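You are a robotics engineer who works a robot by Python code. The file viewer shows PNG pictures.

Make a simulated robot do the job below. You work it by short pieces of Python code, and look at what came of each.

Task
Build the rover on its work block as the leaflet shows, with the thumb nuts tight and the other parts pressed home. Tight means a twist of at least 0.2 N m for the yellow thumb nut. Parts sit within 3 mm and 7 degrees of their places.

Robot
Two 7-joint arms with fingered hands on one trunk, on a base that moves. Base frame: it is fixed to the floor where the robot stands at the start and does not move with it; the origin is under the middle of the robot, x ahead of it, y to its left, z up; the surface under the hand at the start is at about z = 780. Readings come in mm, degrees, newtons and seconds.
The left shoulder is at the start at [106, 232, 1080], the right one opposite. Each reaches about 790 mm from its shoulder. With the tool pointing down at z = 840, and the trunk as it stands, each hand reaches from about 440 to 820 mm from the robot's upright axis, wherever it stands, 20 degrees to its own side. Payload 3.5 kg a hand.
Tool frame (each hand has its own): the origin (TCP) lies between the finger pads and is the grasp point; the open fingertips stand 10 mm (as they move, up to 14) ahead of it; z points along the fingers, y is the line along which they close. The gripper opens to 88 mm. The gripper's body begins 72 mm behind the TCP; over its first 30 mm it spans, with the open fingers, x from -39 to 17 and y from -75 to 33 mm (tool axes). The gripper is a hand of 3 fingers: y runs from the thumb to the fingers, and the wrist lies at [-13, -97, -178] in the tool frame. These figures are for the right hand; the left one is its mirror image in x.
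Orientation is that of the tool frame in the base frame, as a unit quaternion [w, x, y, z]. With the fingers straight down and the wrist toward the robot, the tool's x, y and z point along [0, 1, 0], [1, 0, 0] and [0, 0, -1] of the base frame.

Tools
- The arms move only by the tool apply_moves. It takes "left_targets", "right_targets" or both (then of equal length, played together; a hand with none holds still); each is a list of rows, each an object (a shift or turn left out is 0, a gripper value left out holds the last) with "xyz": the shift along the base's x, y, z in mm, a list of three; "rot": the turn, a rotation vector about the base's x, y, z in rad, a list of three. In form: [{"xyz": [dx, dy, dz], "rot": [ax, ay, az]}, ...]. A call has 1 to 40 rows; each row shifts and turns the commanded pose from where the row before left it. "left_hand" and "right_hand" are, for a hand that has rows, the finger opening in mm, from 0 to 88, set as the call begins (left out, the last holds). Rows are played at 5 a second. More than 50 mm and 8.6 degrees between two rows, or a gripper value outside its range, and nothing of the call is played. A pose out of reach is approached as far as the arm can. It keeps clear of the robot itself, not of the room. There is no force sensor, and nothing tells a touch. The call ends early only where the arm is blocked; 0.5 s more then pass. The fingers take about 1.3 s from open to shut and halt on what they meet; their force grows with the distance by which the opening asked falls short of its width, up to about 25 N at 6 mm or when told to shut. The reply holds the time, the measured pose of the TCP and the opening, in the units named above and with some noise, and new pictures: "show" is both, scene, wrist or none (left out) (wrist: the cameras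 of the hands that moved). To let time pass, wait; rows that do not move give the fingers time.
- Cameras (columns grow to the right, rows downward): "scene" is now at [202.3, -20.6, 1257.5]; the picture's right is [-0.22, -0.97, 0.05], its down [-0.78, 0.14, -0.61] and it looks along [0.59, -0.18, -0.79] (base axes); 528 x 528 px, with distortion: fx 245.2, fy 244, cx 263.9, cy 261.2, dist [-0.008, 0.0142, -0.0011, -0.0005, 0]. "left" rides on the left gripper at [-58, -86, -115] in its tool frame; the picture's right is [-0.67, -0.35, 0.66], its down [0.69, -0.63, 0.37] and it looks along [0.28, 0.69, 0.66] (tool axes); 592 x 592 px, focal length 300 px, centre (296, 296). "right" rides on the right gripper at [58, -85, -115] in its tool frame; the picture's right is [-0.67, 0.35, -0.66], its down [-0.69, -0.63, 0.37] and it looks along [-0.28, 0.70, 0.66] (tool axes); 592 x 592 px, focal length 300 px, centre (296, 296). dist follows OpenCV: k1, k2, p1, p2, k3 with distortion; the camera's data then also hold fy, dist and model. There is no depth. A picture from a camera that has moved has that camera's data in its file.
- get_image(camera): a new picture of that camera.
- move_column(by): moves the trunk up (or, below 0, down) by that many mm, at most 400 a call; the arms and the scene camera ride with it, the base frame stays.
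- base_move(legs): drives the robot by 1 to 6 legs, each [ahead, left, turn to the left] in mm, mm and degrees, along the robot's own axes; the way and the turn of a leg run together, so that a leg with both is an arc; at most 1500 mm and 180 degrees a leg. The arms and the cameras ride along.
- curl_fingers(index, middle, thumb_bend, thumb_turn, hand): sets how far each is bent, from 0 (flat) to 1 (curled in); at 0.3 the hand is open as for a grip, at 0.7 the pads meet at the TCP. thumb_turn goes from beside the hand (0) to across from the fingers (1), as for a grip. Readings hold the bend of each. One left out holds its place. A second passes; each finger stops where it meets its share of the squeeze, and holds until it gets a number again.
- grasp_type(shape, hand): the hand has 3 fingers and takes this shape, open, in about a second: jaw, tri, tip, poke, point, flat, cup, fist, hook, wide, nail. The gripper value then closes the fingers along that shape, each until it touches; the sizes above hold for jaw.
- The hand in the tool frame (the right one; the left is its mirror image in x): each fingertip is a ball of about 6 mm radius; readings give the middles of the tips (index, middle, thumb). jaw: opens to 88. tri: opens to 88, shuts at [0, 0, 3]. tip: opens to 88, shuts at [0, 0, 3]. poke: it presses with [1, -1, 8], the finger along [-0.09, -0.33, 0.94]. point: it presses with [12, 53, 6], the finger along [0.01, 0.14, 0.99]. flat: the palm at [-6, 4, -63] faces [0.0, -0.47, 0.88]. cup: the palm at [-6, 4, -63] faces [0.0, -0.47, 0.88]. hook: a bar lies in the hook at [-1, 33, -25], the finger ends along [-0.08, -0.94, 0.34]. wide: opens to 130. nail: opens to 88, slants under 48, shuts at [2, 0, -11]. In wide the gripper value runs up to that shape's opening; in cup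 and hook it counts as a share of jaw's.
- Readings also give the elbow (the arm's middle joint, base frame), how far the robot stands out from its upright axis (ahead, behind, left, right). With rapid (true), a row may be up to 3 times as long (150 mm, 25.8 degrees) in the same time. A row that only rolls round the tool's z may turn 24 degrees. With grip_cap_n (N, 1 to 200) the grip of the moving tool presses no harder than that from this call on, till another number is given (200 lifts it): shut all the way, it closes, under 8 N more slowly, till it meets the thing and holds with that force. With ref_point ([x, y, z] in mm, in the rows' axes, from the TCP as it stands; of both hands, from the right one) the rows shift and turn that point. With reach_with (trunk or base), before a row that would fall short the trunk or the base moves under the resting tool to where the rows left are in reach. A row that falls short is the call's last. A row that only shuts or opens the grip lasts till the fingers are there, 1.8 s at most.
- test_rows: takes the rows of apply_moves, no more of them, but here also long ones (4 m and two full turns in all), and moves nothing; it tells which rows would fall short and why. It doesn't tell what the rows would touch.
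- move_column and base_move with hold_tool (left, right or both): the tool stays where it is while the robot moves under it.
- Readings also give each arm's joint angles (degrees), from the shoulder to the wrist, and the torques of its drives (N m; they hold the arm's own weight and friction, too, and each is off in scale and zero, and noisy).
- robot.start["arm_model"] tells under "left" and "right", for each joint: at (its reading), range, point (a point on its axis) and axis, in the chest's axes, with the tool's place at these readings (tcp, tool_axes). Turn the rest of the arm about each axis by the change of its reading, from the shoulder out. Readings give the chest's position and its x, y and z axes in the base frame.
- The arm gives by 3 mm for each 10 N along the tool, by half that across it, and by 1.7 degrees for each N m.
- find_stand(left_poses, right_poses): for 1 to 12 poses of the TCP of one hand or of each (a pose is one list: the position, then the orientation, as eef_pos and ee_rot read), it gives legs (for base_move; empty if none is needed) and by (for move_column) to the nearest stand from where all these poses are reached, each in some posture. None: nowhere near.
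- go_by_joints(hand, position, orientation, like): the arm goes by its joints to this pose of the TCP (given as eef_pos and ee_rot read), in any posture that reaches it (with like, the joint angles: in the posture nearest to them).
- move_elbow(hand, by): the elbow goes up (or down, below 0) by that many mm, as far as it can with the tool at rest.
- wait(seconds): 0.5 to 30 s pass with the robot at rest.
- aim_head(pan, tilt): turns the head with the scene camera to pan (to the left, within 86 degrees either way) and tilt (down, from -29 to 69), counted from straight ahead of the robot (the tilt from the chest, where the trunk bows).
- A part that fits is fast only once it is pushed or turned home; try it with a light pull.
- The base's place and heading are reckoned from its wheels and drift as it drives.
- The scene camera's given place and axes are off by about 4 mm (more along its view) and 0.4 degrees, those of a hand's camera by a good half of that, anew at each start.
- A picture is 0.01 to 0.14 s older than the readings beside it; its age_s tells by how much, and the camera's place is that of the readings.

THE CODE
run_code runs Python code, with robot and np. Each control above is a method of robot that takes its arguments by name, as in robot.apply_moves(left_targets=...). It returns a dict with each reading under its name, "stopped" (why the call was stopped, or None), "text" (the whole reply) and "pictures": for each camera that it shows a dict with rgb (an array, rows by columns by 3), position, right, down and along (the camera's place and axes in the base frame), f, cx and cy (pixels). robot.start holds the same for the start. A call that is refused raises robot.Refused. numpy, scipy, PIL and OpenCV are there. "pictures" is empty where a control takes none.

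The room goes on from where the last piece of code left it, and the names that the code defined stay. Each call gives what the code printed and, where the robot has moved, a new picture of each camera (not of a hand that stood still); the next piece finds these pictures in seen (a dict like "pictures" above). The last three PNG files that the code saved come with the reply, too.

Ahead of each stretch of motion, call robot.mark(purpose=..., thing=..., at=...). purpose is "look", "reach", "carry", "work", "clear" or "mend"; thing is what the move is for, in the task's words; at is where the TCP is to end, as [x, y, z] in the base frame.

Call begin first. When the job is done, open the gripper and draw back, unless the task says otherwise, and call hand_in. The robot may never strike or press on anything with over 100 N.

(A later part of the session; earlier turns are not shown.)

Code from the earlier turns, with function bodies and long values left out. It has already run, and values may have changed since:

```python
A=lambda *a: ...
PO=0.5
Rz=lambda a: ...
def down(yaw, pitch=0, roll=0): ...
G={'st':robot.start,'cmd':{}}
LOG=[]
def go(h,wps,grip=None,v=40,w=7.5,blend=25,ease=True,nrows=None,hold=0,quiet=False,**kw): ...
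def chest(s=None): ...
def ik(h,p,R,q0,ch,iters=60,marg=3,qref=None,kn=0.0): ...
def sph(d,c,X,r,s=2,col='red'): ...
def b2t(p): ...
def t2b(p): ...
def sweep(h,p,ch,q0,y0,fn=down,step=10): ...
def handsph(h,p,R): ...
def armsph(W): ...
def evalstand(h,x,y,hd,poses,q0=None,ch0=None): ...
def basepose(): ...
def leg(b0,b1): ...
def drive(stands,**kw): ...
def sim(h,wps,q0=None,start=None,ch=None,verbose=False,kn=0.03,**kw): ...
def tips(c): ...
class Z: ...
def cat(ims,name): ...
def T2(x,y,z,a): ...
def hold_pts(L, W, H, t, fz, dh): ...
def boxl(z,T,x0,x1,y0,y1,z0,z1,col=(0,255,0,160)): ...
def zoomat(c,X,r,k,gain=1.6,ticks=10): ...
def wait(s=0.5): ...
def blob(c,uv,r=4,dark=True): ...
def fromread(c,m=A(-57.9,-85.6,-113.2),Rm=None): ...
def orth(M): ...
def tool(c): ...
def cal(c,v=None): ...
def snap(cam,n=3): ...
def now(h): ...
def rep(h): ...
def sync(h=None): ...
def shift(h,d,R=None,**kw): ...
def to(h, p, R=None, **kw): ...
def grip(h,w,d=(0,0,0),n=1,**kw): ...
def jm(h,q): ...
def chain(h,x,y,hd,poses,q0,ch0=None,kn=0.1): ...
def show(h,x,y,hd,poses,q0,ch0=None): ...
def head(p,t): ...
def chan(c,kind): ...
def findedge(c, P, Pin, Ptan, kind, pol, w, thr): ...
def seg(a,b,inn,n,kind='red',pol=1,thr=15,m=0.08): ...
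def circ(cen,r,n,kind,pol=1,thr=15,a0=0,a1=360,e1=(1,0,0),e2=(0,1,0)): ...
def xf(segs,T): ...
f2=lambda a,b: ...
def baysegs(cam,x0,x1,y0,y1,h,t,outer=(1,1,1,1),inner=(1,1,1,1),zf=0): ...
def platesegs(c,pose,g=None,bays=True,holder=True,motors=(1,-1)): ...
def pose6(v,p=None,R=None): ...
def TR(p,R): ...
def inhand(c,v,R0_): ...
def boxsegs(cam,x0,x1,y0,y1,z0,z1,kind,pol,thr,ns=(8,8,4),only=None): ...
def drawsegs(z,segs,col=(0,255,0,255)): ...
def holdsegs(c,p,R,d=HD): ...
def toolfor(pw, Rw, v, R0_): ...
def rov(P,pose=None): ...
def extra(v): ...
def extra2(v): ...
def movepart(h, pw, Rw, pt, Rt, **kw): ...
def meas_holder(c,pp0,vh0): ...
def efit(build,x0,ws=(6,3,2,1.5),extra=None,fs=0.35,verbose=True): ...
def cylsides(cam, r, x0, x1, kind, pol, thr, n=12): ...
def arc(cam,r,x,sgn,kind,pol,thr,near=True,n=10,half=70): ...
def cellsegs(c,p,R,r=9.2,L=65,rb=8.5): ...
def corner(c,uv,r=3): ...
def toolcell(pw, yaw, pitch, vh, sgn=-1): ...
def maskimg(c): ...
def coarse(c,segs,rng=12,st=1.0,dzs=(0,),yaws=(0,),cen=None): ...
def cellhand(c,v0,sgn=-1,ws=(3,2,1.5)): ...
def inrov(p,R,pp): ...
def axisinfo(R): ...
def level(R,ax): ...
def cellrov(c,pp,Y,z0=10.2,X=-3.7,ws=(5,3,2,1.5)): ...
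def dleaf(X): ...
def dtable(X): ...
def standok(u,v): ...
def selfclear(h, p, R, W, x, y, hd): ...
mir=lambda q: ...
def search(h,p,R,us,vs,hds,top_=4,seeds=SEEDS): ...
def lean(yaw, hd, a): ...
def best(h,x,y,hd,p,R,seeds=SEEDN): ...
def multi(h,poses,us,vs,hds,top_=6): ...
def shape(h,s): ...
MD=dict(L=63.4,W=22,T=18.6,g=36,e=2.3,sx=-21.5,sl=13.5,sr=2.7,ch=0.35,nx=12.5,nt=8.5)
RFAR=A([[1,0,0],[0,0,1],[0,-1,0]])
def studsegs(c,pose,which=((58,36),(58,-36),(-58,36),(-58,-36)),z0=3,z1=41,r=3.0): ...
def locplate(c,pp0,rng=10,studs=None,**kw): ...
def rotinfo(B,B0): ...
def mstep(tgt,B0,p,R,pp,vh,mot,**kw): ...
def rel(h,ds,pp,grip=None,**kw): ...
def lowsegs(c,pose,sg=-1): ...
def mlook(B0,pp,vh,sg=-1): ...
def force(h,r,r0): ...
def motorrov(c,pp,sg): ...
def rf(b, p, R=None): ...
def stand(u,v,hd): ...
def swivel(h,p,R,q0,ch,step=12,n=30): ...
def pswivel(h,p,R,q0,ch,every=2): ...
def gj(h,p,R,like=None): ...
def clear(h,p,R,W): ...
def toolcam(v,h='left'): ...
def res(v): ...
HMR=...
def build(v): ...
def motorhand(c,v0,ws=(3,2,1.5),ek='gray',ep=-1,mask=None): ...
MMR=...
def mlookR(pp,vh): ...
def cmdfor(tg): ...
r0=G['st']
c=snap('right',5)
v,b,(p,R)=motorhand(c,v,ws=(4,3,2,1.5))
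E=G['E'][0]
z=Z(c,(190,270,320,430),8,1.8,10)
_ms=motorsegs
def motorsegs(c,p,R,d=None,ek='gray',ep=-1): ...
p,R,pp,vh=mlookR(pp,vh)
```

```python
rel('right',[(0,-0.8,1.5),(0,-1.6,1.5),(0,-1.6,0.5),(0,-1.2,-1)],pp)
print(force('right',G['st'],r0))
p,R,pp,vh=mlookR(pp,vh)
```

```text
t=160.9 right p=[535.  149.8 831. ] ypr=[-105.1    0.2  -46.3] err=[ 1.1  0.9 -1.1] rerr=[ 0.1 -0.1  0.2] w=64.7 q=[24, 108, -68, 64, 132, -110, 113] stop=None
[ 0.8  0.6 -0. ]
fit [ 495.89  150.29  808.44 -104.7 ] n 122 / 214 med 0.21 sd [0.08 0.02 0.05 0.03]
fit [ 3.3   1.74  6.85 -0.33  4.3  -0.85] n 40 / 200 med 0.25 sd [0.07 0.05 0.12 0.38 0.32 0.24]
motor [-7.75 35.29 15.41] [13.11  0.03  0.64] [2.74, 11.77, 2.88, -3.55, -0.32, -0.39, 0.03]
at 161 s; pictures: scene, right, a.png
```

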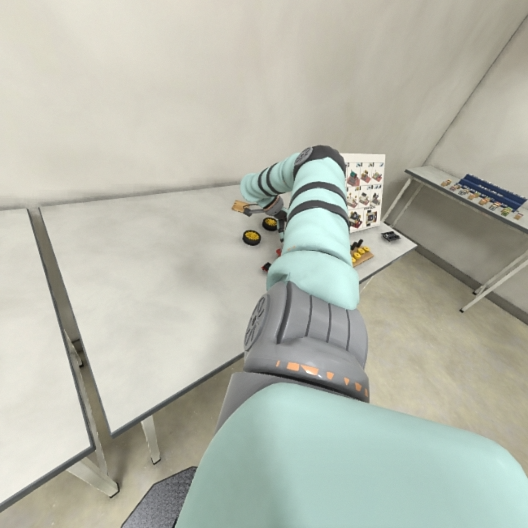

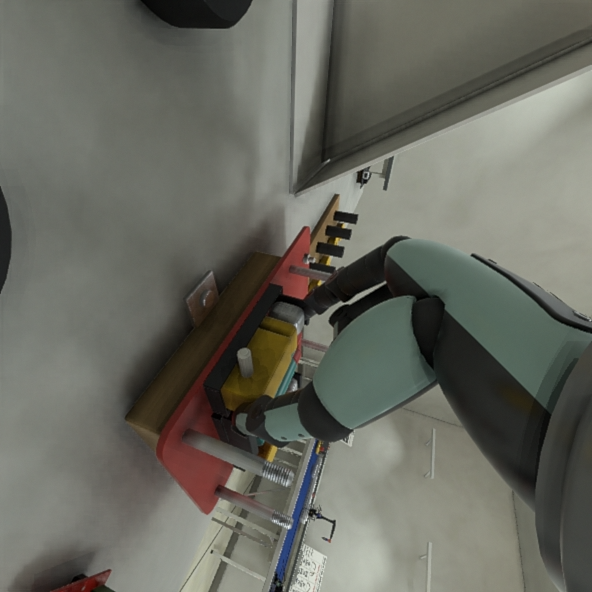

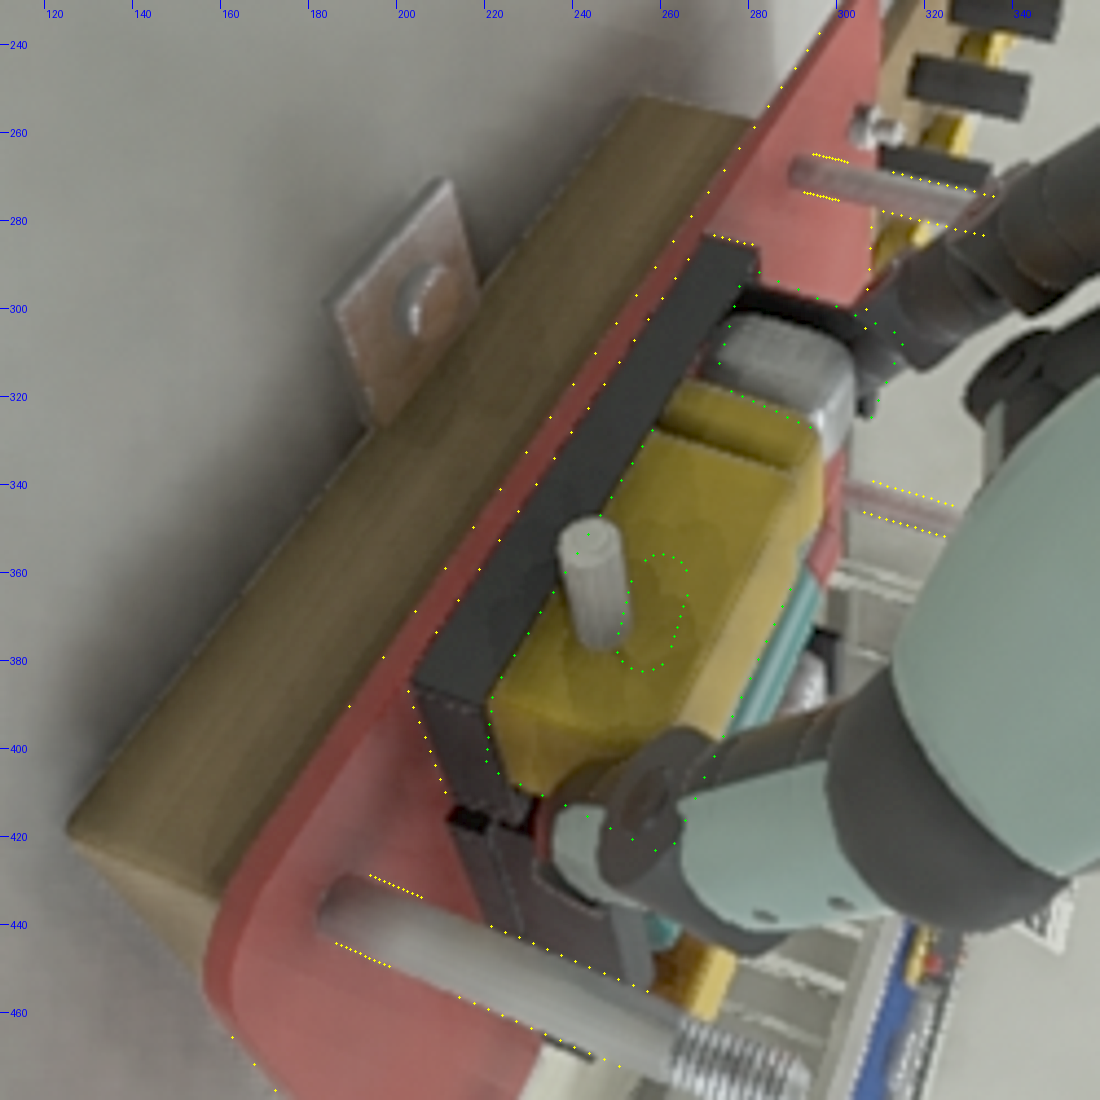

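```python
robot.mark(purpose='work',thing='motor',at=[535,150,828])
pp=A(494.3,149.5,810.2,-104.5)
rel('right',[(0,0,-3),(0,0,-6),(0,0,-8)],pp)
print(force('right',G['st'],r0),G['st']['right_fingertips'])
c=snap('right',4);c['mask']=MMR
pp2=efit(lambda v:[(c,lowsegs(c,v,1))],pp,ws=(4,3,2,1.5))
z=Z(c,(110,230,360,480),4.4,1.6,20);drawsegs(z,lowsegs(c,pp2,1),'yellow');drawsegs(z,motorsegs(c,rov((-7.9,36.65,11),pp2),Rz(pp2[3])@RFAR));z.save('a.png')
```

```text
t=161.8 right p=[535.8 149.4 827.6] ypr=[-105.2    0.4  -46.2] err=[1.9 0.5 3.5] rerr=[-0.1 -0.1  0.1] w=64.8 q=[24, 107, -68, 64, 131, -110, 113] stop=None
[-0.4  0.3 -5.8] [[-0.7, 35.7, 5.6], [-7.6, -2.2, -49.2], [-0.2, -34.6, 3.9]]
fit [ 496.28  150.18  809.62 -104.5 ] n 114 / 214 med 0.23 sd [0.09 0.02 0.06 0.03]
at 162 s; pictures: scene, right, a.png
```

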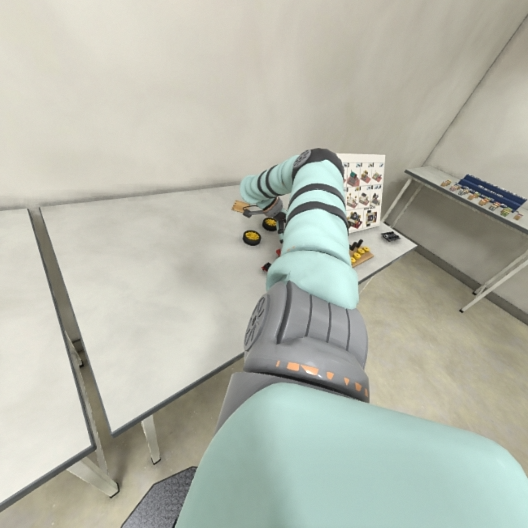

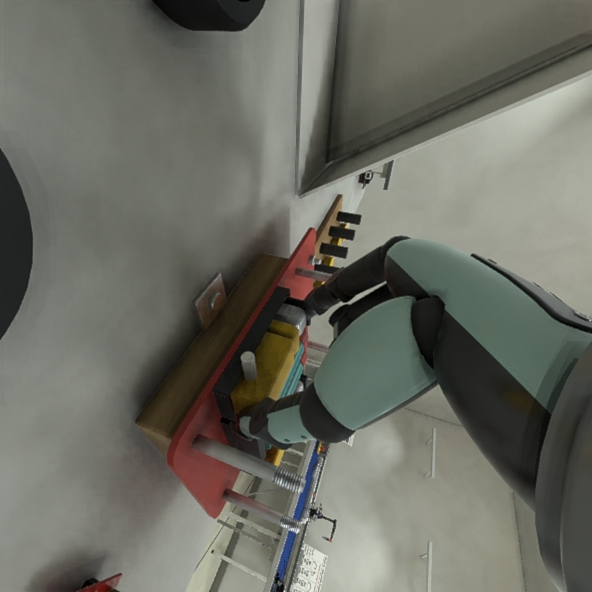

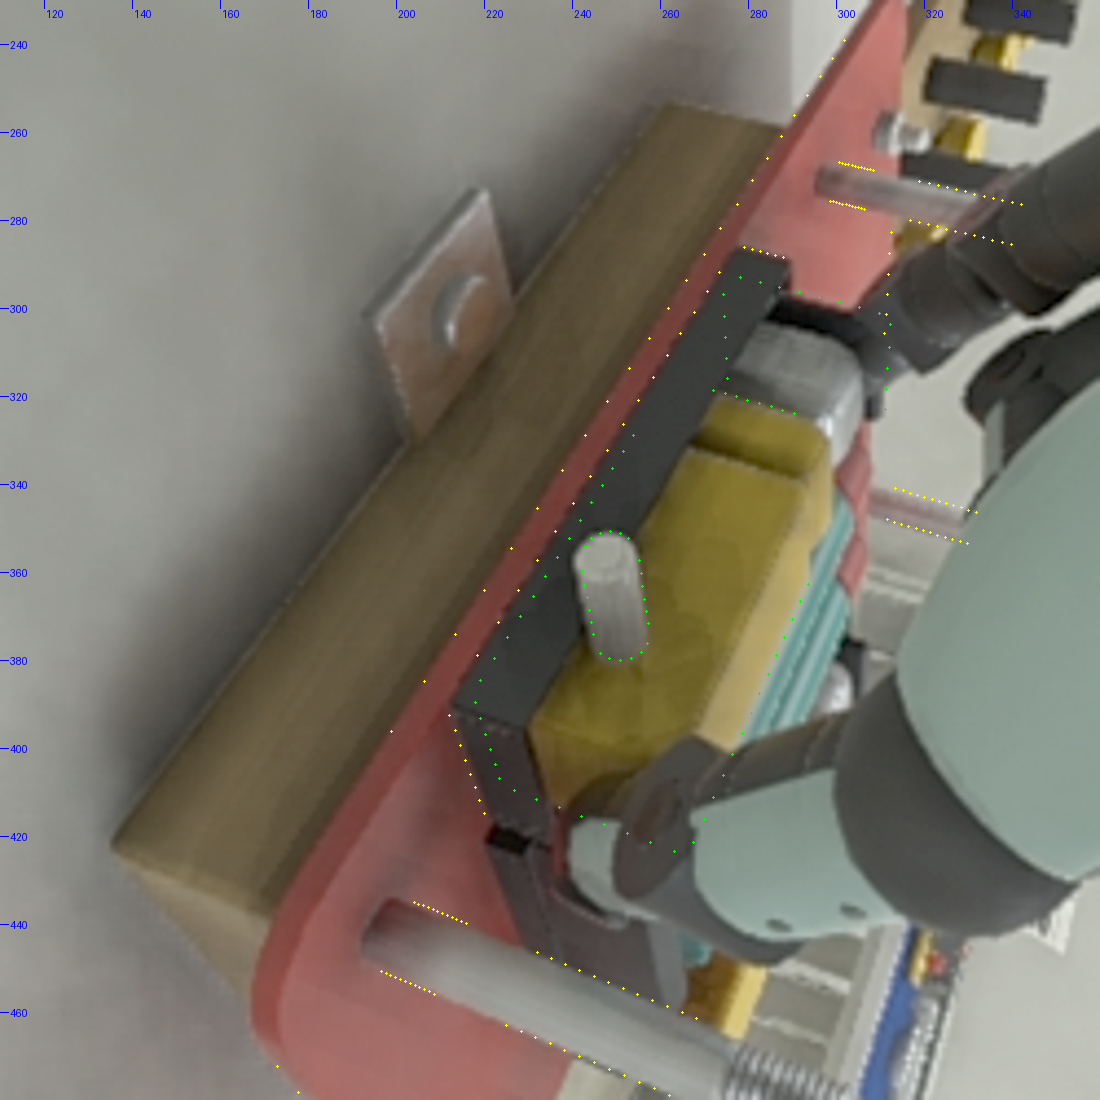

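```python
rel('right',[(0,0,-3),(0,0,-6),(0,0,-6)],pp)
print(force('right',G['st'],r0))
robot.mark(purpose='clear',thing='motor',at=[545,147,900])
rel('right',[(0,0,5),(1,0,9.5)],pp,quiet=True)
rel('right',[(0.5,0,0)]*3,pp,grip=66)
print(G['st']['right_fingertips'])
c=snap('right',3);c['mask']=MMR
z=Z(c,(110,230,360,480),4.4,1.6,20);z.save('a.png')
```

```text
t=162.5 right p=[535.2 150.5 825.5] ypr=[-105.3    0.7  -46.2] err=[1.3 1.6 7.4] rerr=[-0.4 -0.   0. ] w=64.4 q=[24, 106, -68, 63, 131, -110, 114] stop=None
[ -2.3   5.6 -14.6]
t=164.3 right p=[535.3 148.7 827.6] ypr=[-105.2    0.3  -46.2] err=[ 1.8  1.2 -0. ] rerr=[-0.  -0.1  0.2] w=67.3 q=[24, 107, -68, 64, 132, -110, 113] stop=None
[[0.2, 37.0, 5.2], [-6.5, -3.3, -44.2], [-0.1, -35.2, 2.6]]
at 164 s; pictures: scene, a.png
```

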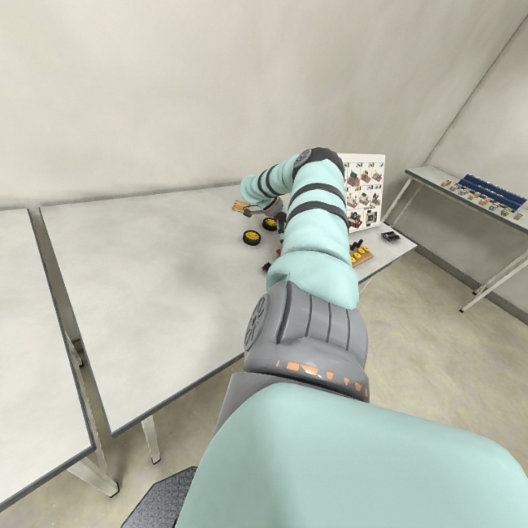

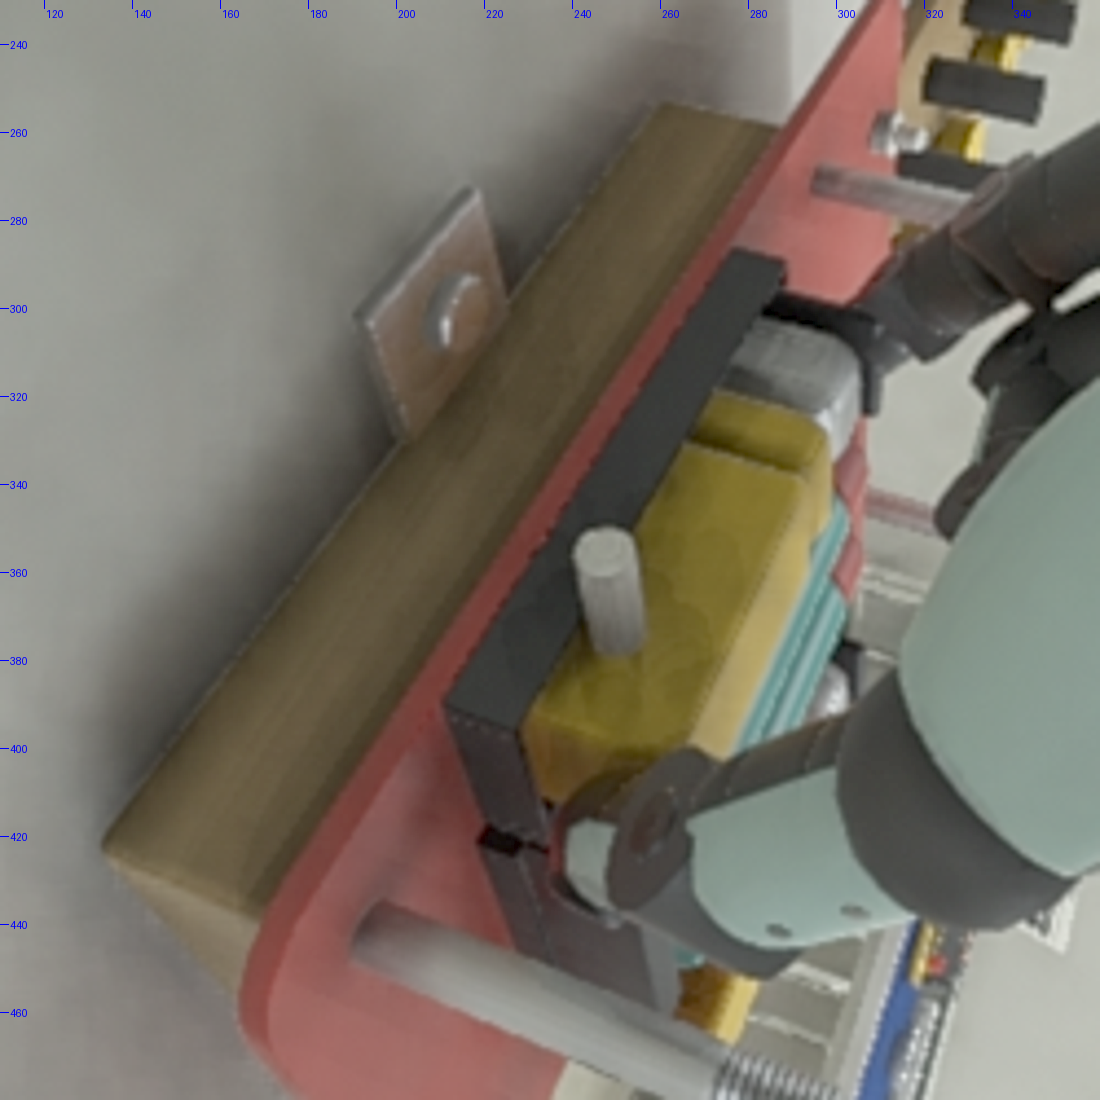

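```python
rel('right',[(0.5,0,0)]*2,pp,grip=72)
print(G['st']['right_fingertips'])
pc,Rc=G['cmd']['right'];b=basepose()
pk,Rk=rf(b,(440,-330,1085),down(10))
wps=[(pc+Rz(pp[3])@A(0.5,8,16),Rc),(pc+Rz(pp[3])@A(4,14,70),Rc),((610,215,935),lean(-88,2,43)),((700,420,990),lean(-40,50,22)),(pk,Rk)]
q=sim('right',wps,blend=10)
```

```text
t=165.2 right p=[535.2 148.4 828.7] ypr=[-105.3    0.2  -46.4] err=[1.8 1.4 1.1] rerr=[0.1 0.1 0.1] w=70.3 q=[24, 107, -68, 63, 132, -110, 113] stop=None
[[-0.2, 39.3, 4.0], [-6.5, -3.3, -44.2], [0.1, -37.9, 2.4]]
sim right rows 23 ok True clear leaf/wall/table [114. 281.  81.] jointmargin 18 q [ 71. 114. -29. 122. 129. -83.  54.] elbow [ 454.  351. 1186.]
at 165 s; pictures: scene, right
```

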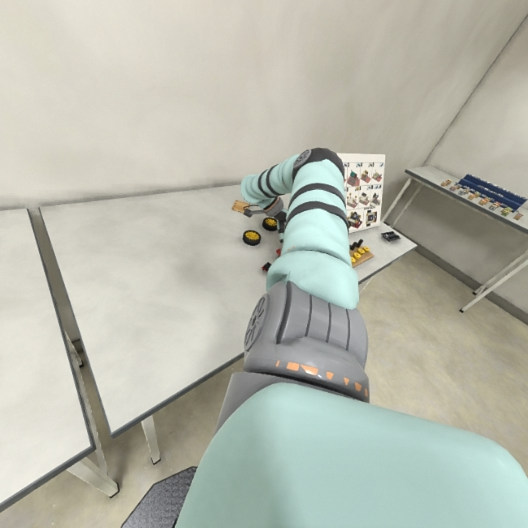

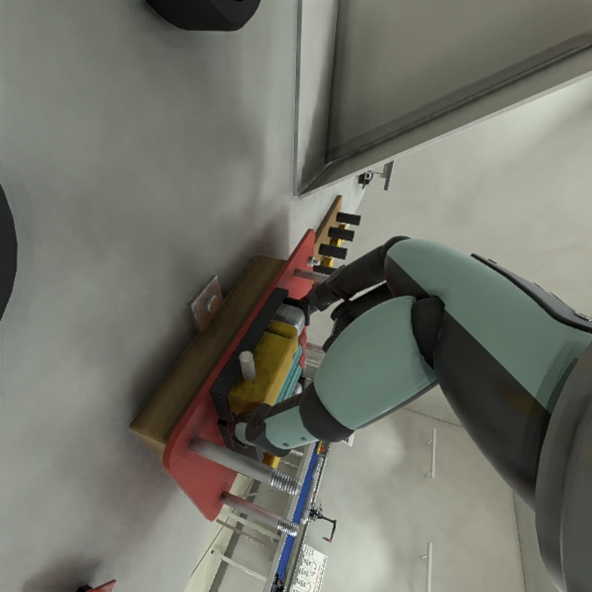

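```python
go('right',wps[:2],v=20,blend=6)
c=snap('right',4);c['mask']=HMR
pp3=locplate(c,pp,3,{},holder=False,motors=())
z=Z(c,(0,190,330,500),3.4,1.4,50);drawsegs(z,G['segs'](pp3),'yellow');drawsegs(z,motorsegs(c,rov((-7.9,36.65,11),pp3),Rz(pp3[3])@RFAR));z.save('a.png')
CF1=c;ppF1=pp3
zs=[zoomat(c,rov((87,s*25.3,4),pp3),16,16,1.3,5) for s in (1,-1)];cat(zs,'b.png')
```

```text
t=166.9 right p=[545.9 140.9 899.1] ypr=[-105.2    0.3  -46.2] err=[-0.   1.3  1.5] rerr=[ 0.  -0.1  0.2] w=72.5 q=[26, 113, -66, 61, 135, -119, 110] stop=None
Traceback (most recent call last):
  File "code125", line 4, in <module>
    pp3=locplate(c,pp,3,{},holder=False,motors=())
  File "code74", line 12, in locplate
    d,a,s=coarse(c,f(pp0),rng,1.0,(-3,0,3) if rng>3 else (-1.5,0,1.5),(-1,0,1) if rng>3 else (0,),pp0[:3]);pp=pp0+np.r_[d,a];c.pop('_camloc',None)
          ~~~~~~^^^^^^^^^^^^^^^^^^^^^^^^^^^^^^^^^^^^^^^^^^^^^^^^^^^^^^^^^^^^^^^^^^^^^^^^^^^^^^^^^^^^^^^^^^
  File "code49", line 7, in coarse
    segs=[s for s in segs if s[5]<1e8];m=maskimg(c);H=m.shape[0];best=[]
                                         ~~~~~~~^^^
  File "code49", line 4, in maskimg
    for poly in c.get('mask',[]): cv2.fillPoly(m,[np.int32(poly)],0)
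                                  ~~~~~~~~~~~~^^^^^^^^^^^^^^^^^^^^^^
cv2.error: OpenCV(4.12.0) /io/opencv/modules/imgproc/src/drawing.cpp:2426: error: (-215:Assertion failed) p.checkVector(2, CV_32S) > 0 in function 'fillPoly'
at 167 s; pictures: scene, right
```

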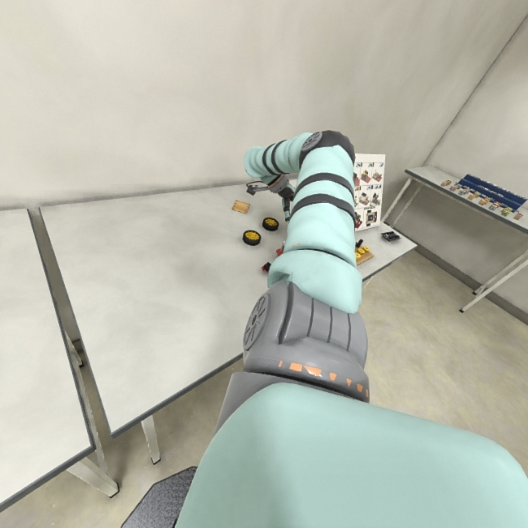

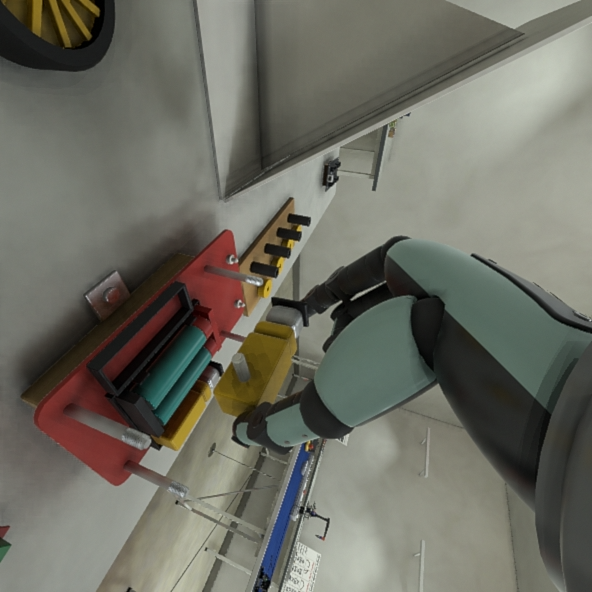

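```python
print(G['st']['right_fingertips'],G['st']['right_bend'])
c0=snap('right',4)
robot.mark(purpose='mend',thing='motor',at=[535,149,828])
grip('right',0)
c=snap('right',4)
cat([Z(k,(200,270,340,460),5,1.6,10) for k in (c0,c)],'a.png')
print(G['st']['right_bend'])
for r in LOG[-60:]:
    print(r['t'],r['left_gripper_width'],r['right_gripper_width'],r['left_fingertips'] if r['t']<125 else r['right_fingertips'])
```

```text
[[0.6, 36.7, 5.2], [-6.5, -3.3, -44.2], [-1.2, -38.1, 3.0]] [0.4, 0.96, 0.39, 1.0]
t=167.8 right p=[546.  140.8 898.8] ypr=[-105.2    0.3  -46.2] err=[0.1 1.2 1.2] rerr=[ 0.  -0.1  0.2] w=65.5 q=[26, 113, -66, 61, 135, -119, 111] stop=None
tips [[0.3, 36.4, 4.5], [-7.3, -3.3, -46.5], [0.3, -33.8, 2.7]]
Traceback (most recent call last):
  File "code126", line 7, in <module>
    cat([Z(k,(200,270,340,460),5,1.6,10) for k in (c0,c)],'a.png')
    ~~~^^^^^^^^^^^^^^^^^^^^^^^^^^^^^^^^^^^^^^^^^^^^^^^^^^^^^^^^^^^
  File "code15", line 34, in cat
    W=sum(i.width for i in ims);H=max(i.height for i in ims);o=Image.new('RGB',(W,H));x=0
  File "code15", line 34, in <genexpr>
    W=sum(i.width for i in ims);H=max(i.height for i in ims);o=Image.new('RGB',(W,H));x=0
          ^^^^^^^
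AttributeError: 'Z' object has no attribute 'width'
at 168 s; pictures: scene, right
```

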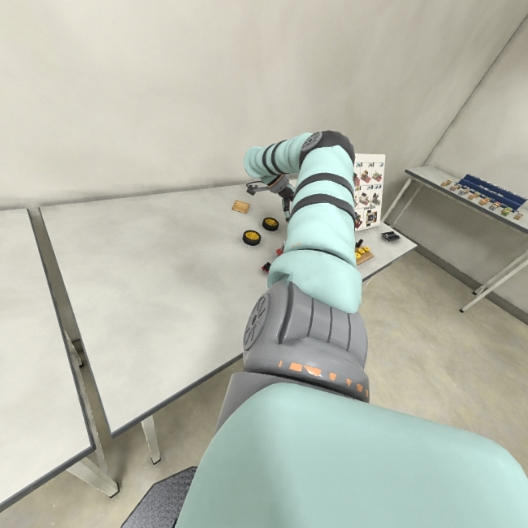

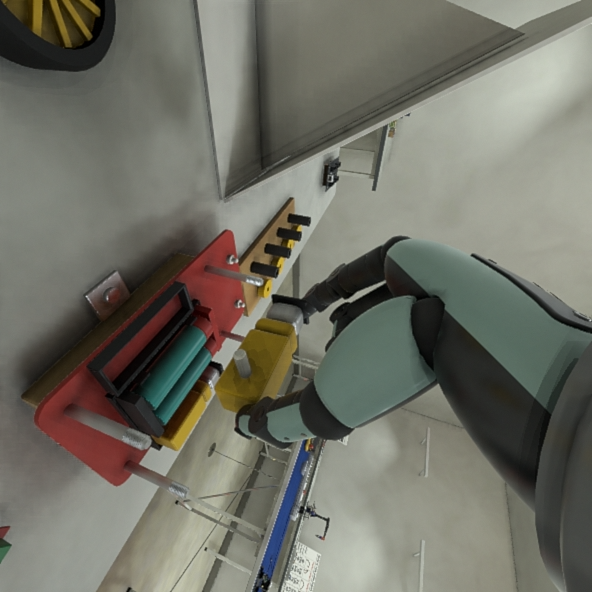

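```python
cat([Z(k,(200,270,340,460),5,1.6,10).im for k in (c0,c)],'a.png')
for r in LOG[-48:]:
    h='left' if r['t']<118 else 'right'
    f=A(r[h+'_fingertips']);print(r['t'],h,r[h+'_gripper_width'],round(f[0,1]-f[2,1],1),f[[0,2]].tolist(),r[h+'_bend'])
```

```text
91.4 left 1.2 15.4 [[-5.4, 7.0, 3.6], [0.0, -8.4, 2.9]] [0.69, 0.69, 0.7, 1.0]
93.5 left 79.4 90.3 [[-5.5, 43.8, 4.7], [0.6, -46.5, 3.0]] [0.34, 0.35, 0.33, 0.98]
94.4 left 85.6 97.9 [[-0.8, 47.9, 2.6], [-0.7, -50.0, 1.9]] [0.31, 0.91, 0.33, 0.97]
95.7 left 75.1 88.6 [[-0.6, 44.3, 3.2], [0.4, -44.3, 2.9]] [0.35, 0.93, 0.35, 0.98]
96.7 left 75.1 88.6 [[-0.6, 44.3, 3.2], [0.4, -44.3, 2.9]] [0.35, 0.93, 0.35, 0.98]
97.8 left 59.2 70.5 [[-1.1, 32.8, 2.9], [0.2, -37.7, 3.0]] [0.45, 0.95, 0.4, 1.0]
99.1 left 58.5 70.4 [[-2.0, 32.7, 2.6], [0.2, -37.7, 3.0]] [0.45, 1.0, 0.43, 1.0]
102.4 left 58.5 69.5 [[-2.0, 32.7, 2.6], [-1.6, -36.8, 2.8]] [0.45, 1.0, 0.43, 0.99]
104.7 left 58.5 69.5 [[-2.0, 32.7, 2.6], [-1.6, -36.8, 2.8]] [0.45, 1.0, 0.43, 0.99]
105.6 left 58.5 69.5 [[-2.0, 32.7, 2.6], [-1.6, -36.8, 2.8]] [0.45, 1.0, 0.43, 0.99]
106.9 left 58.5 70.5 [[-0.7, 33.0, 3.3], [0.0, -37.5, 3.0]] [0.45, 1.0, 0.43, 1.0]
107.9 left 58.5 70.5 [[-0.7, 33.0, 3.3], [0.0, -37.5, 3.0]] [0.45, 1.0, 0.43, 1.0]
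108.8 left 58.5 69.3 [[-2.4, 32.7, 2.2], [-1.0, -36.6, 2.8]] [0.45, 1.0, 0.43, 0.99]
109.3 left 58.5 69.3 [[-2.4, 32.7, 2.2], [-1.0, -36.6, 2.8]] [0.45, 1.0, 0.43, 0.99]
110.2 left 58.5 69.9 [[-1.3, 33.3, 3.6], [-1.0, -36.6, 2.8]] [0.45, 1.0, 0.43, 0.99]
111.3 left 58.2 70.3 [[-1.3, 33.3, 3.6], [-0.6, -37.0, 3.2]] [0.45, 1.0, 0.43, 1.0]
111.8 left 58.1 69.1 [[-0.1, 32.7, 3.8], [0.3, -36.4, 3.2]] [0.45, 1.0, 0.43, 1.0]
112.6 left 58.2 70.5 [[-2.2, 32.5, 3.1], [-1.7, -38.0, 3.2]] [0.45, 1.0, 0.43, 0.98]
114.0 left 57.6 70.3 [[1.7, 32.6, 2.1], [2.5, -37.7, 3.4]] [0.45, 1.0, 0.43, 1.0]
115.0 left 58.0 71.6 [[-1.0, 33.7, 3.6], [-4.5, -37.9, 2.3]] [0.45, 1.0, 0.43, 0.97]
116.1 left 58.4 70.6 [[-1.0, 33.7, 3.6], [-1.4, -36.9, 2.8]] [0.45, 1.0, 0.43, 0.99]
117.2 left 64.2 78.4 [[-0.8, 36.9, 2.9], [-1.4, -41.5, 2.0]] [0.41, 1.0, 0.38, 0.99]
118.5 right 87.7 99.0 [[4.8, 48.7, 1.8], [0.0, -50.3, 0.6]] [0.3, 0.3, 0.3, 0.97]
119.9 right 87.7 99.0 [[4.8, 48.7, 1.8], [0.0, -50.3, 0.6]] [0.3, 0.3, 0.3, 0.97]
122.7 right 87.7 99.0 [[4.8, 48.7, 1.8], [0.0, -50.3, 0.6]] [0.3, 0.3, 0.3, 0.97]
127.2 right 87.7 99.0 [[4.8, 48.7, 1.8], [0.0, -50.3, 0.6]] [0.3, 0.3, 0.3, 0.97]
128.1 right 86.1 98.5 [[-0.1, 48.2, 1.7], [0.0, -50.3, 0.6]] [0.31, 0.9, 0.3, 0.97]
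131.4 right 78.3 89.5 [[0.6, 43.4, 3.2], [0.0, -46.1, 2.1]] [0.34, 0.93, 0.35, 0.98]
132.8 right 78.3 89.5 [[0.6, 43.4, 3.2], [0.0, -46.1, 2.1]] [0.34, 0.93, 0.35, 0.98]
134.1 right 69.8 70.7 [[0.4, 34.0, 5.6], [0.4, -36.7, 3.1]] [0.42, 0.97, 0.41, 1.0]
135.2 right 67.4 70.4 [[0.8, 35.6, 4.7], [-0.4, -34.8, 3.1]] [0.41, 1.0, 0.43, 1.0]
138.1 right 67.3 70.4 [[0.8, 35.6, 4.7], [-0.4, -34.8, 3.1]] [0.41, 1.0, 0.44, 1.0]
147.8 right 68.4 70.0 [[0.4, 35.2, 5.4], [-0.4, -34.8, 3.1]] [0.41, 1.0, 0.43, 1.0]
154.0 right 68.4 70.0 [[0.4, 35.2, 5.4], [-0.4, -34.8, 3.1]] [0.41, 1.0, 0.43, 1.0]
155.3 right 68.4 70.0 [[0.4, 35.2, 5.4], [-0.4, -34.8, 3.1]] [0.41, 1.0, 0.43, 1.0]
156.0 right 68.4 70.0 [[0.4, 35.2, 5.4], [-0.4, -34.8, 3.1]] [0.41, 1.0, 0.43, 1.0]
156.8 right 68.4 68.9 [[0.4, 35.2, 5.4], [-1.4, -33.7, 2.8]] [0.41, 1.0, 0.44, 1.0]
157.6 right 68.4 70.5 [[-1.0, 35.2, 4.5], [-0.6, -35.3, 3.2]] [0.41, 1.0, 0.43, 1.0]
158.2 right 68.5 70.1 [[-0.3, 35.5, 5.0], [-0.7, -34.6, 3.6]] [0.41, 1.0, 0.43, 1.0]
159.0 right 68.4 69.6 [[-0.6, 34.8, 5.7], [-1.2, -34.8, 2.9]] [0.41, 1.0, 0.44, 1.0]
160.9 right 64.7 70.9 [[-0.2, 35.5, 5.7], [0.5, -35.4, 3.1]] [0.41, 1.0, 0.46, 0.99]
161.8 right 64.8 70.3 [[-0.7, 35.7, 5.6], [-0.2, -34.6, 3.9]] [0.41, 1.0, 0.46, 1.0]
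162.5 right 64.4 68.8 [[-2.1, 35.3, 5.3], [-3.7, -33.5, 3.8]] [0.41, 1.0, 0.46, 1.0]
163.2 right 65.2 70.1 [[-0.2, 34.8, 5.4], [-0.5, -35.3, 3.5]] [0.41, 1.0, 0.46, 1.0]
164.3 right 67.3 72.2 [[0.2, 37.0, 5.2], [-0.1, -35.2, 2.6]] [0.4, 0.96, 0.42, 1.0]
165.2 right 70.3 77.2 [[-0.2, 39.3, 4.0], [0.1, -37.9, 2.4]] [0.38, 0.96, 0.4, 1.0]
166.9 right 72.5 74.8 [[0.6, 36.7, 5.2], [-1.2, -38.1, 3.0]] [0.4, 0.96, 0.39, 1.0]
167.8 right 65.5 70.2 [[0.3, 36.4, 4.5], [0.3, -33.8, 2.7]] [0.41, 0.99, 0.44, 1.0]
at 168 s; pictures: a.png
```

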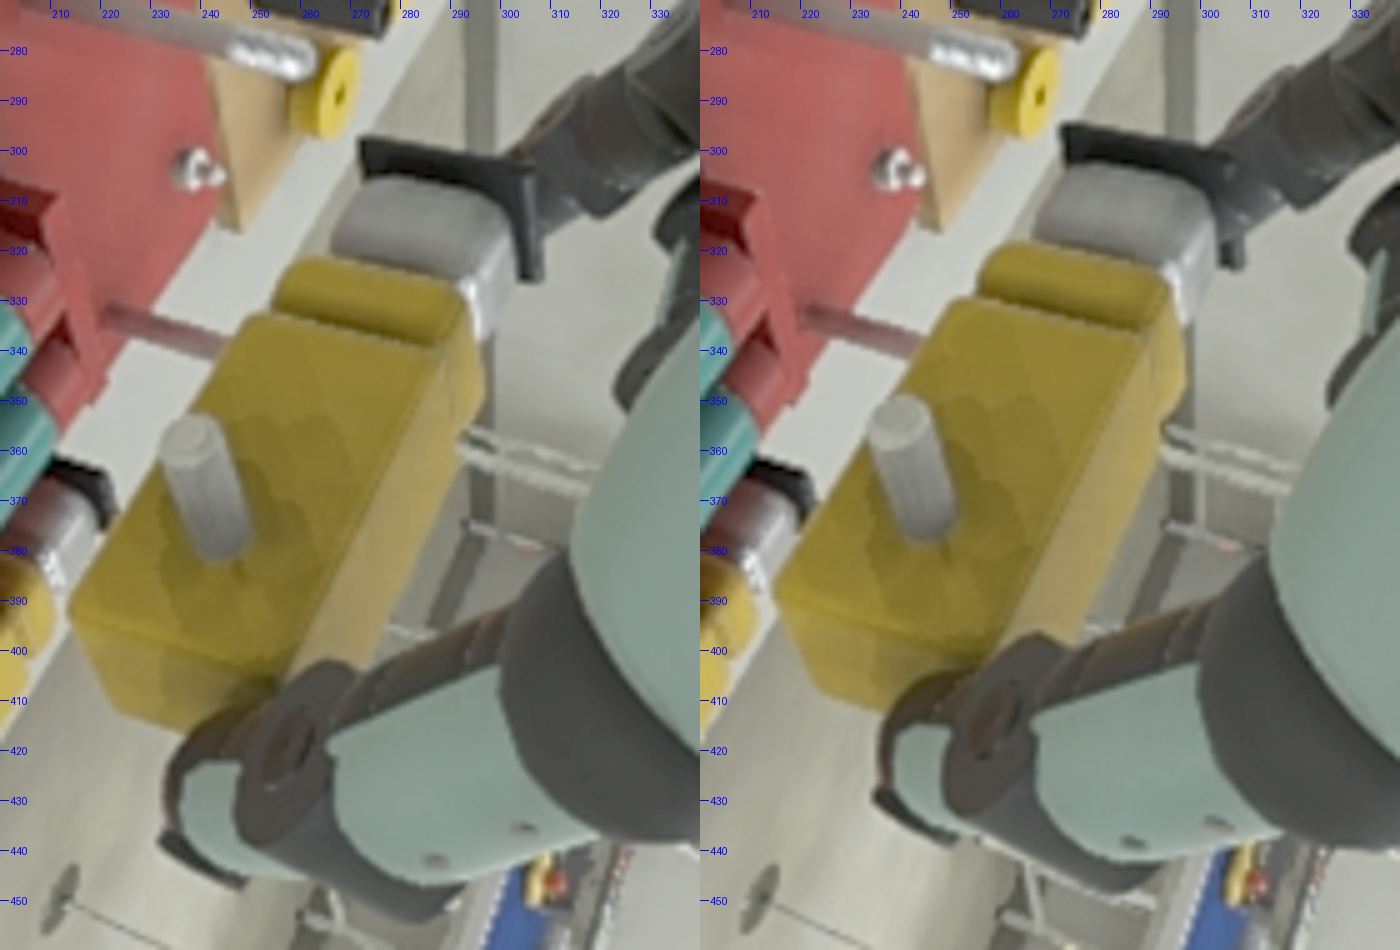

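```python
c['mask']=MMR
pp=locplate(c,pp,3,{},holder=False,motors=(1,))
v=A(4.5,1.75,8.5,-0.2,-14,-0.7)
vh,bb,(p,R)=motorhand(c,v,ws=(6,4,3,2,1.5));a,B=inrov(p,R,pp);print('motor',a,rotinfo(B,RFAR))
z=Z(c,(190,270,330,440),7,1.4,10);drawsegs(z,bb(vh)[0][1]);z.save('a.png')
```

```text
fit [ 495.27  149.99  812.5  -104.83] n 169 / 246 med 0.24 sd [0.09 0.02 0.07 0.03]
fit [  4.37   1.8    8.54  -0.14 -14.46  -0.64] n 65 / 200 med 0.22 sd [0.05 0.05 0.08 0.15 0.27 0.15]
motor [-2.29 48.24 77.29] [-5.59  0.01  0.42]
at 168 s; pictures: a.png
```

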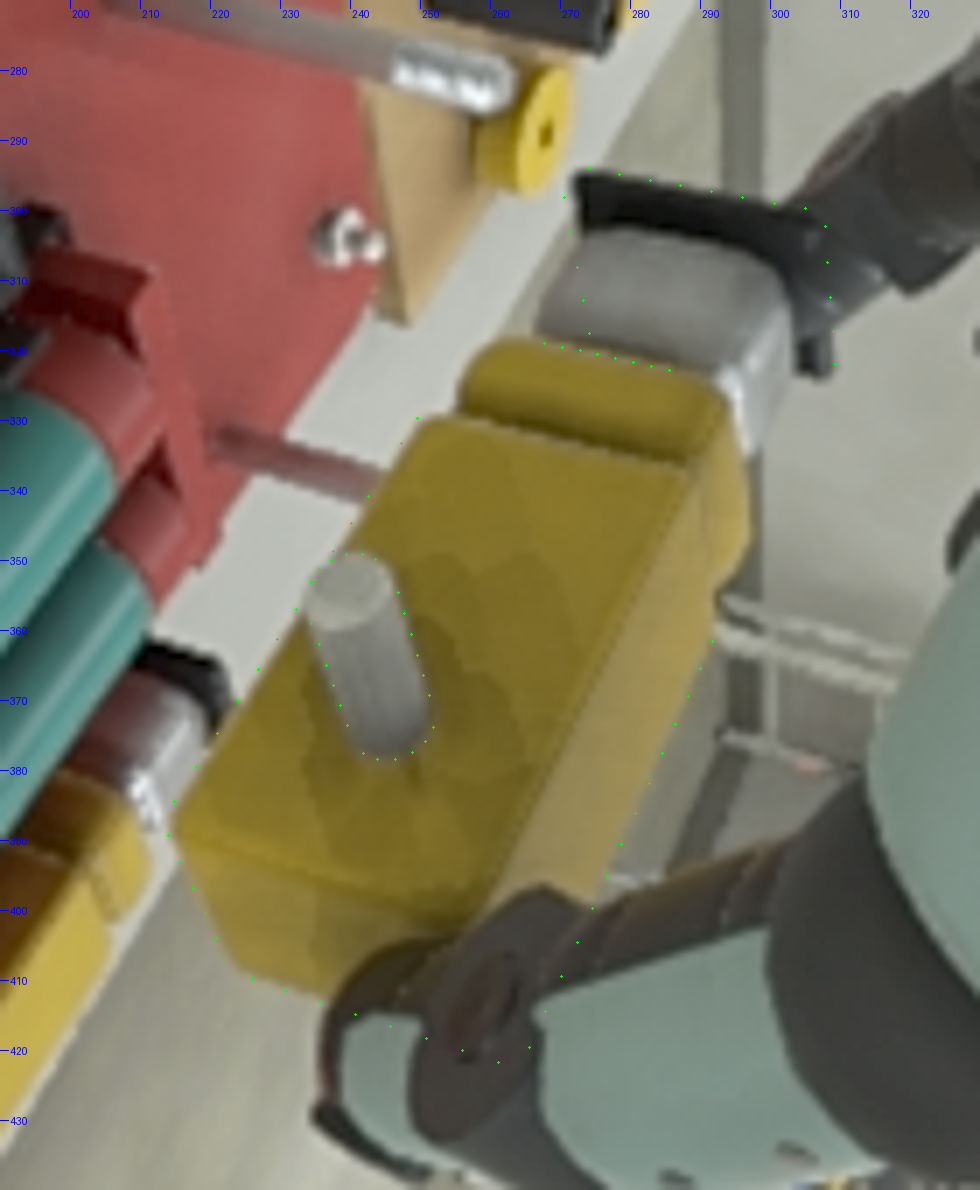

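```python
pn,Rn=now('right');Rt=Rz(pp[3])@RFAR;D=Rt@R.T
pc,Rc=G['cmd']['right']
wps=[cmdfor((-4,38.5,50)),cmdfor((-7.3,37.3,28)),cmdfor((-7.9,36.9,21.5))]
sim('right',wps,v=20)
go('right',wps,v=15,blend=5)
p,R,pp,vh=mlookR(pp,vh);r0=G['st']
```

```text
sim right rows 5 ok True clear leaf/wall/table [118. 288.  92.] jointmargin 29 q [  22.  112.  -68.   68.  132. -104.  114.] elbow [ 462.  339. 1144.]
t=169.4 right p=[536.  147.4 839.4] ypr=[-105.7    0.4  -40.6] err=[ 0.5 -0.8 -2.7] rerr=[-0.1 -0.1  0.1] w=65.0 q=[23, 112, -70, 69, 132, -103, 113] stop=None
fit [ 495.44  149.94  808.67 -104.75] n 130 / 214 med 0.23 sd [0.07 0.02 0.09 0.03]
fit [  4.26   1.75   8.58  -0.23 -14.21  -0.51] n 66 / 200 med 0.21 sd [0.05 0.05 0.08 0.15 0.25 0.15]
motor [-6.05 37.51 21.43] [ 0.26 -0.32 -0.16] [1.57, 11.55, 2.24, -3.83, -0.53, -0.42, -0.05]
at 169 s; pictures: scene, right, a.png
```

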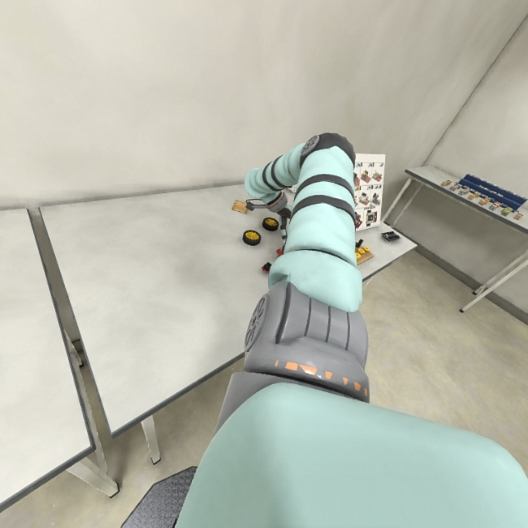

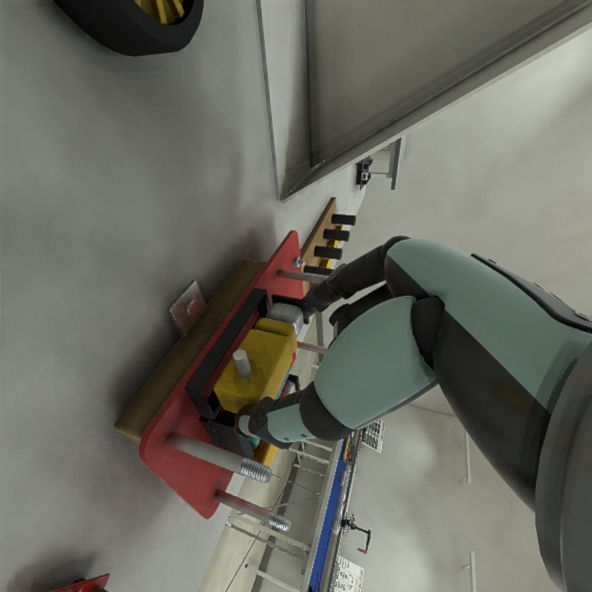

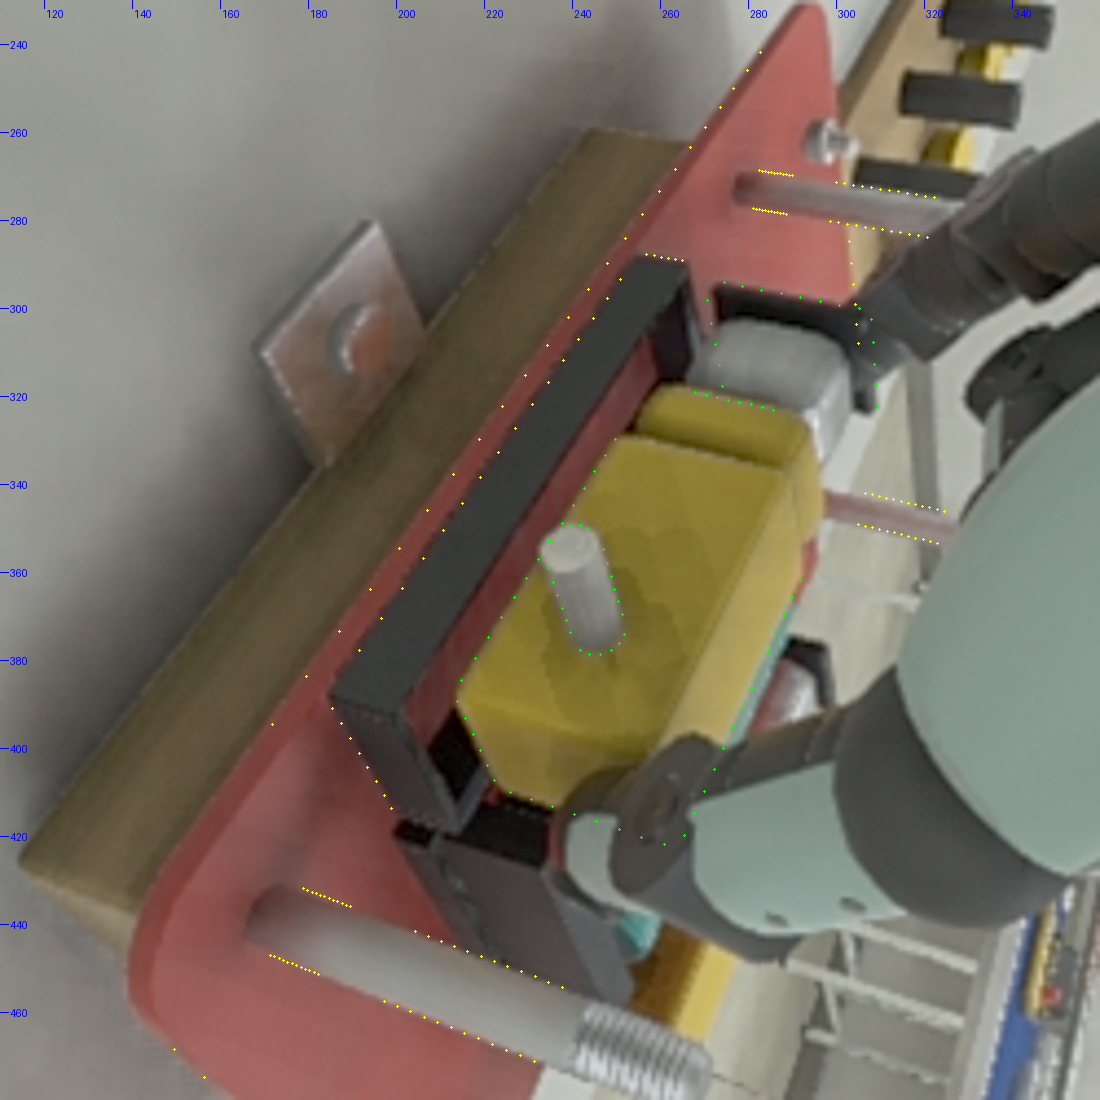

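```python
rel('right',[(-1.8,-0.7,-1),(-1.8,-0.7,-3),(-1.8,-0.9,-5),(-1.8,-1.3,-6.5)],pp)
print(force('right',G['st'],r0))
p,R,pp_,vh_=mlookR(pp,vh)
```

```text
t=170.4 right p=[534.6 151.2 836.1] ypr=[-105.6    0.4  -40.7] err=[-0.1  1.   0.5] rerr=[-0.1  0.   0.2] w=64.3 q=[23, 112, -70, 70, 131, -102, 114] stop=None
[-0.7  1.2 -2.6]
fit [ 494.81  150.32  809.27 -104.71] n 138 / 214 med 0.15 sd [0.07 0.03 0.06 0.03]
fit [  3.72   1.75   8.26   0.13 -14.73  -1.46] n 57 / 200 med 0.07 sd [0.06 0.05 0.08 0.16 0.27 0.16]
motor [-9.2  35.7  18.11] [-0.33  0.62  0.27] [1.61, 9.81, 2.08, -3.43, 0.0, -0.18, -0.04]
at 170 s; pictures: scene, right, a.png
```

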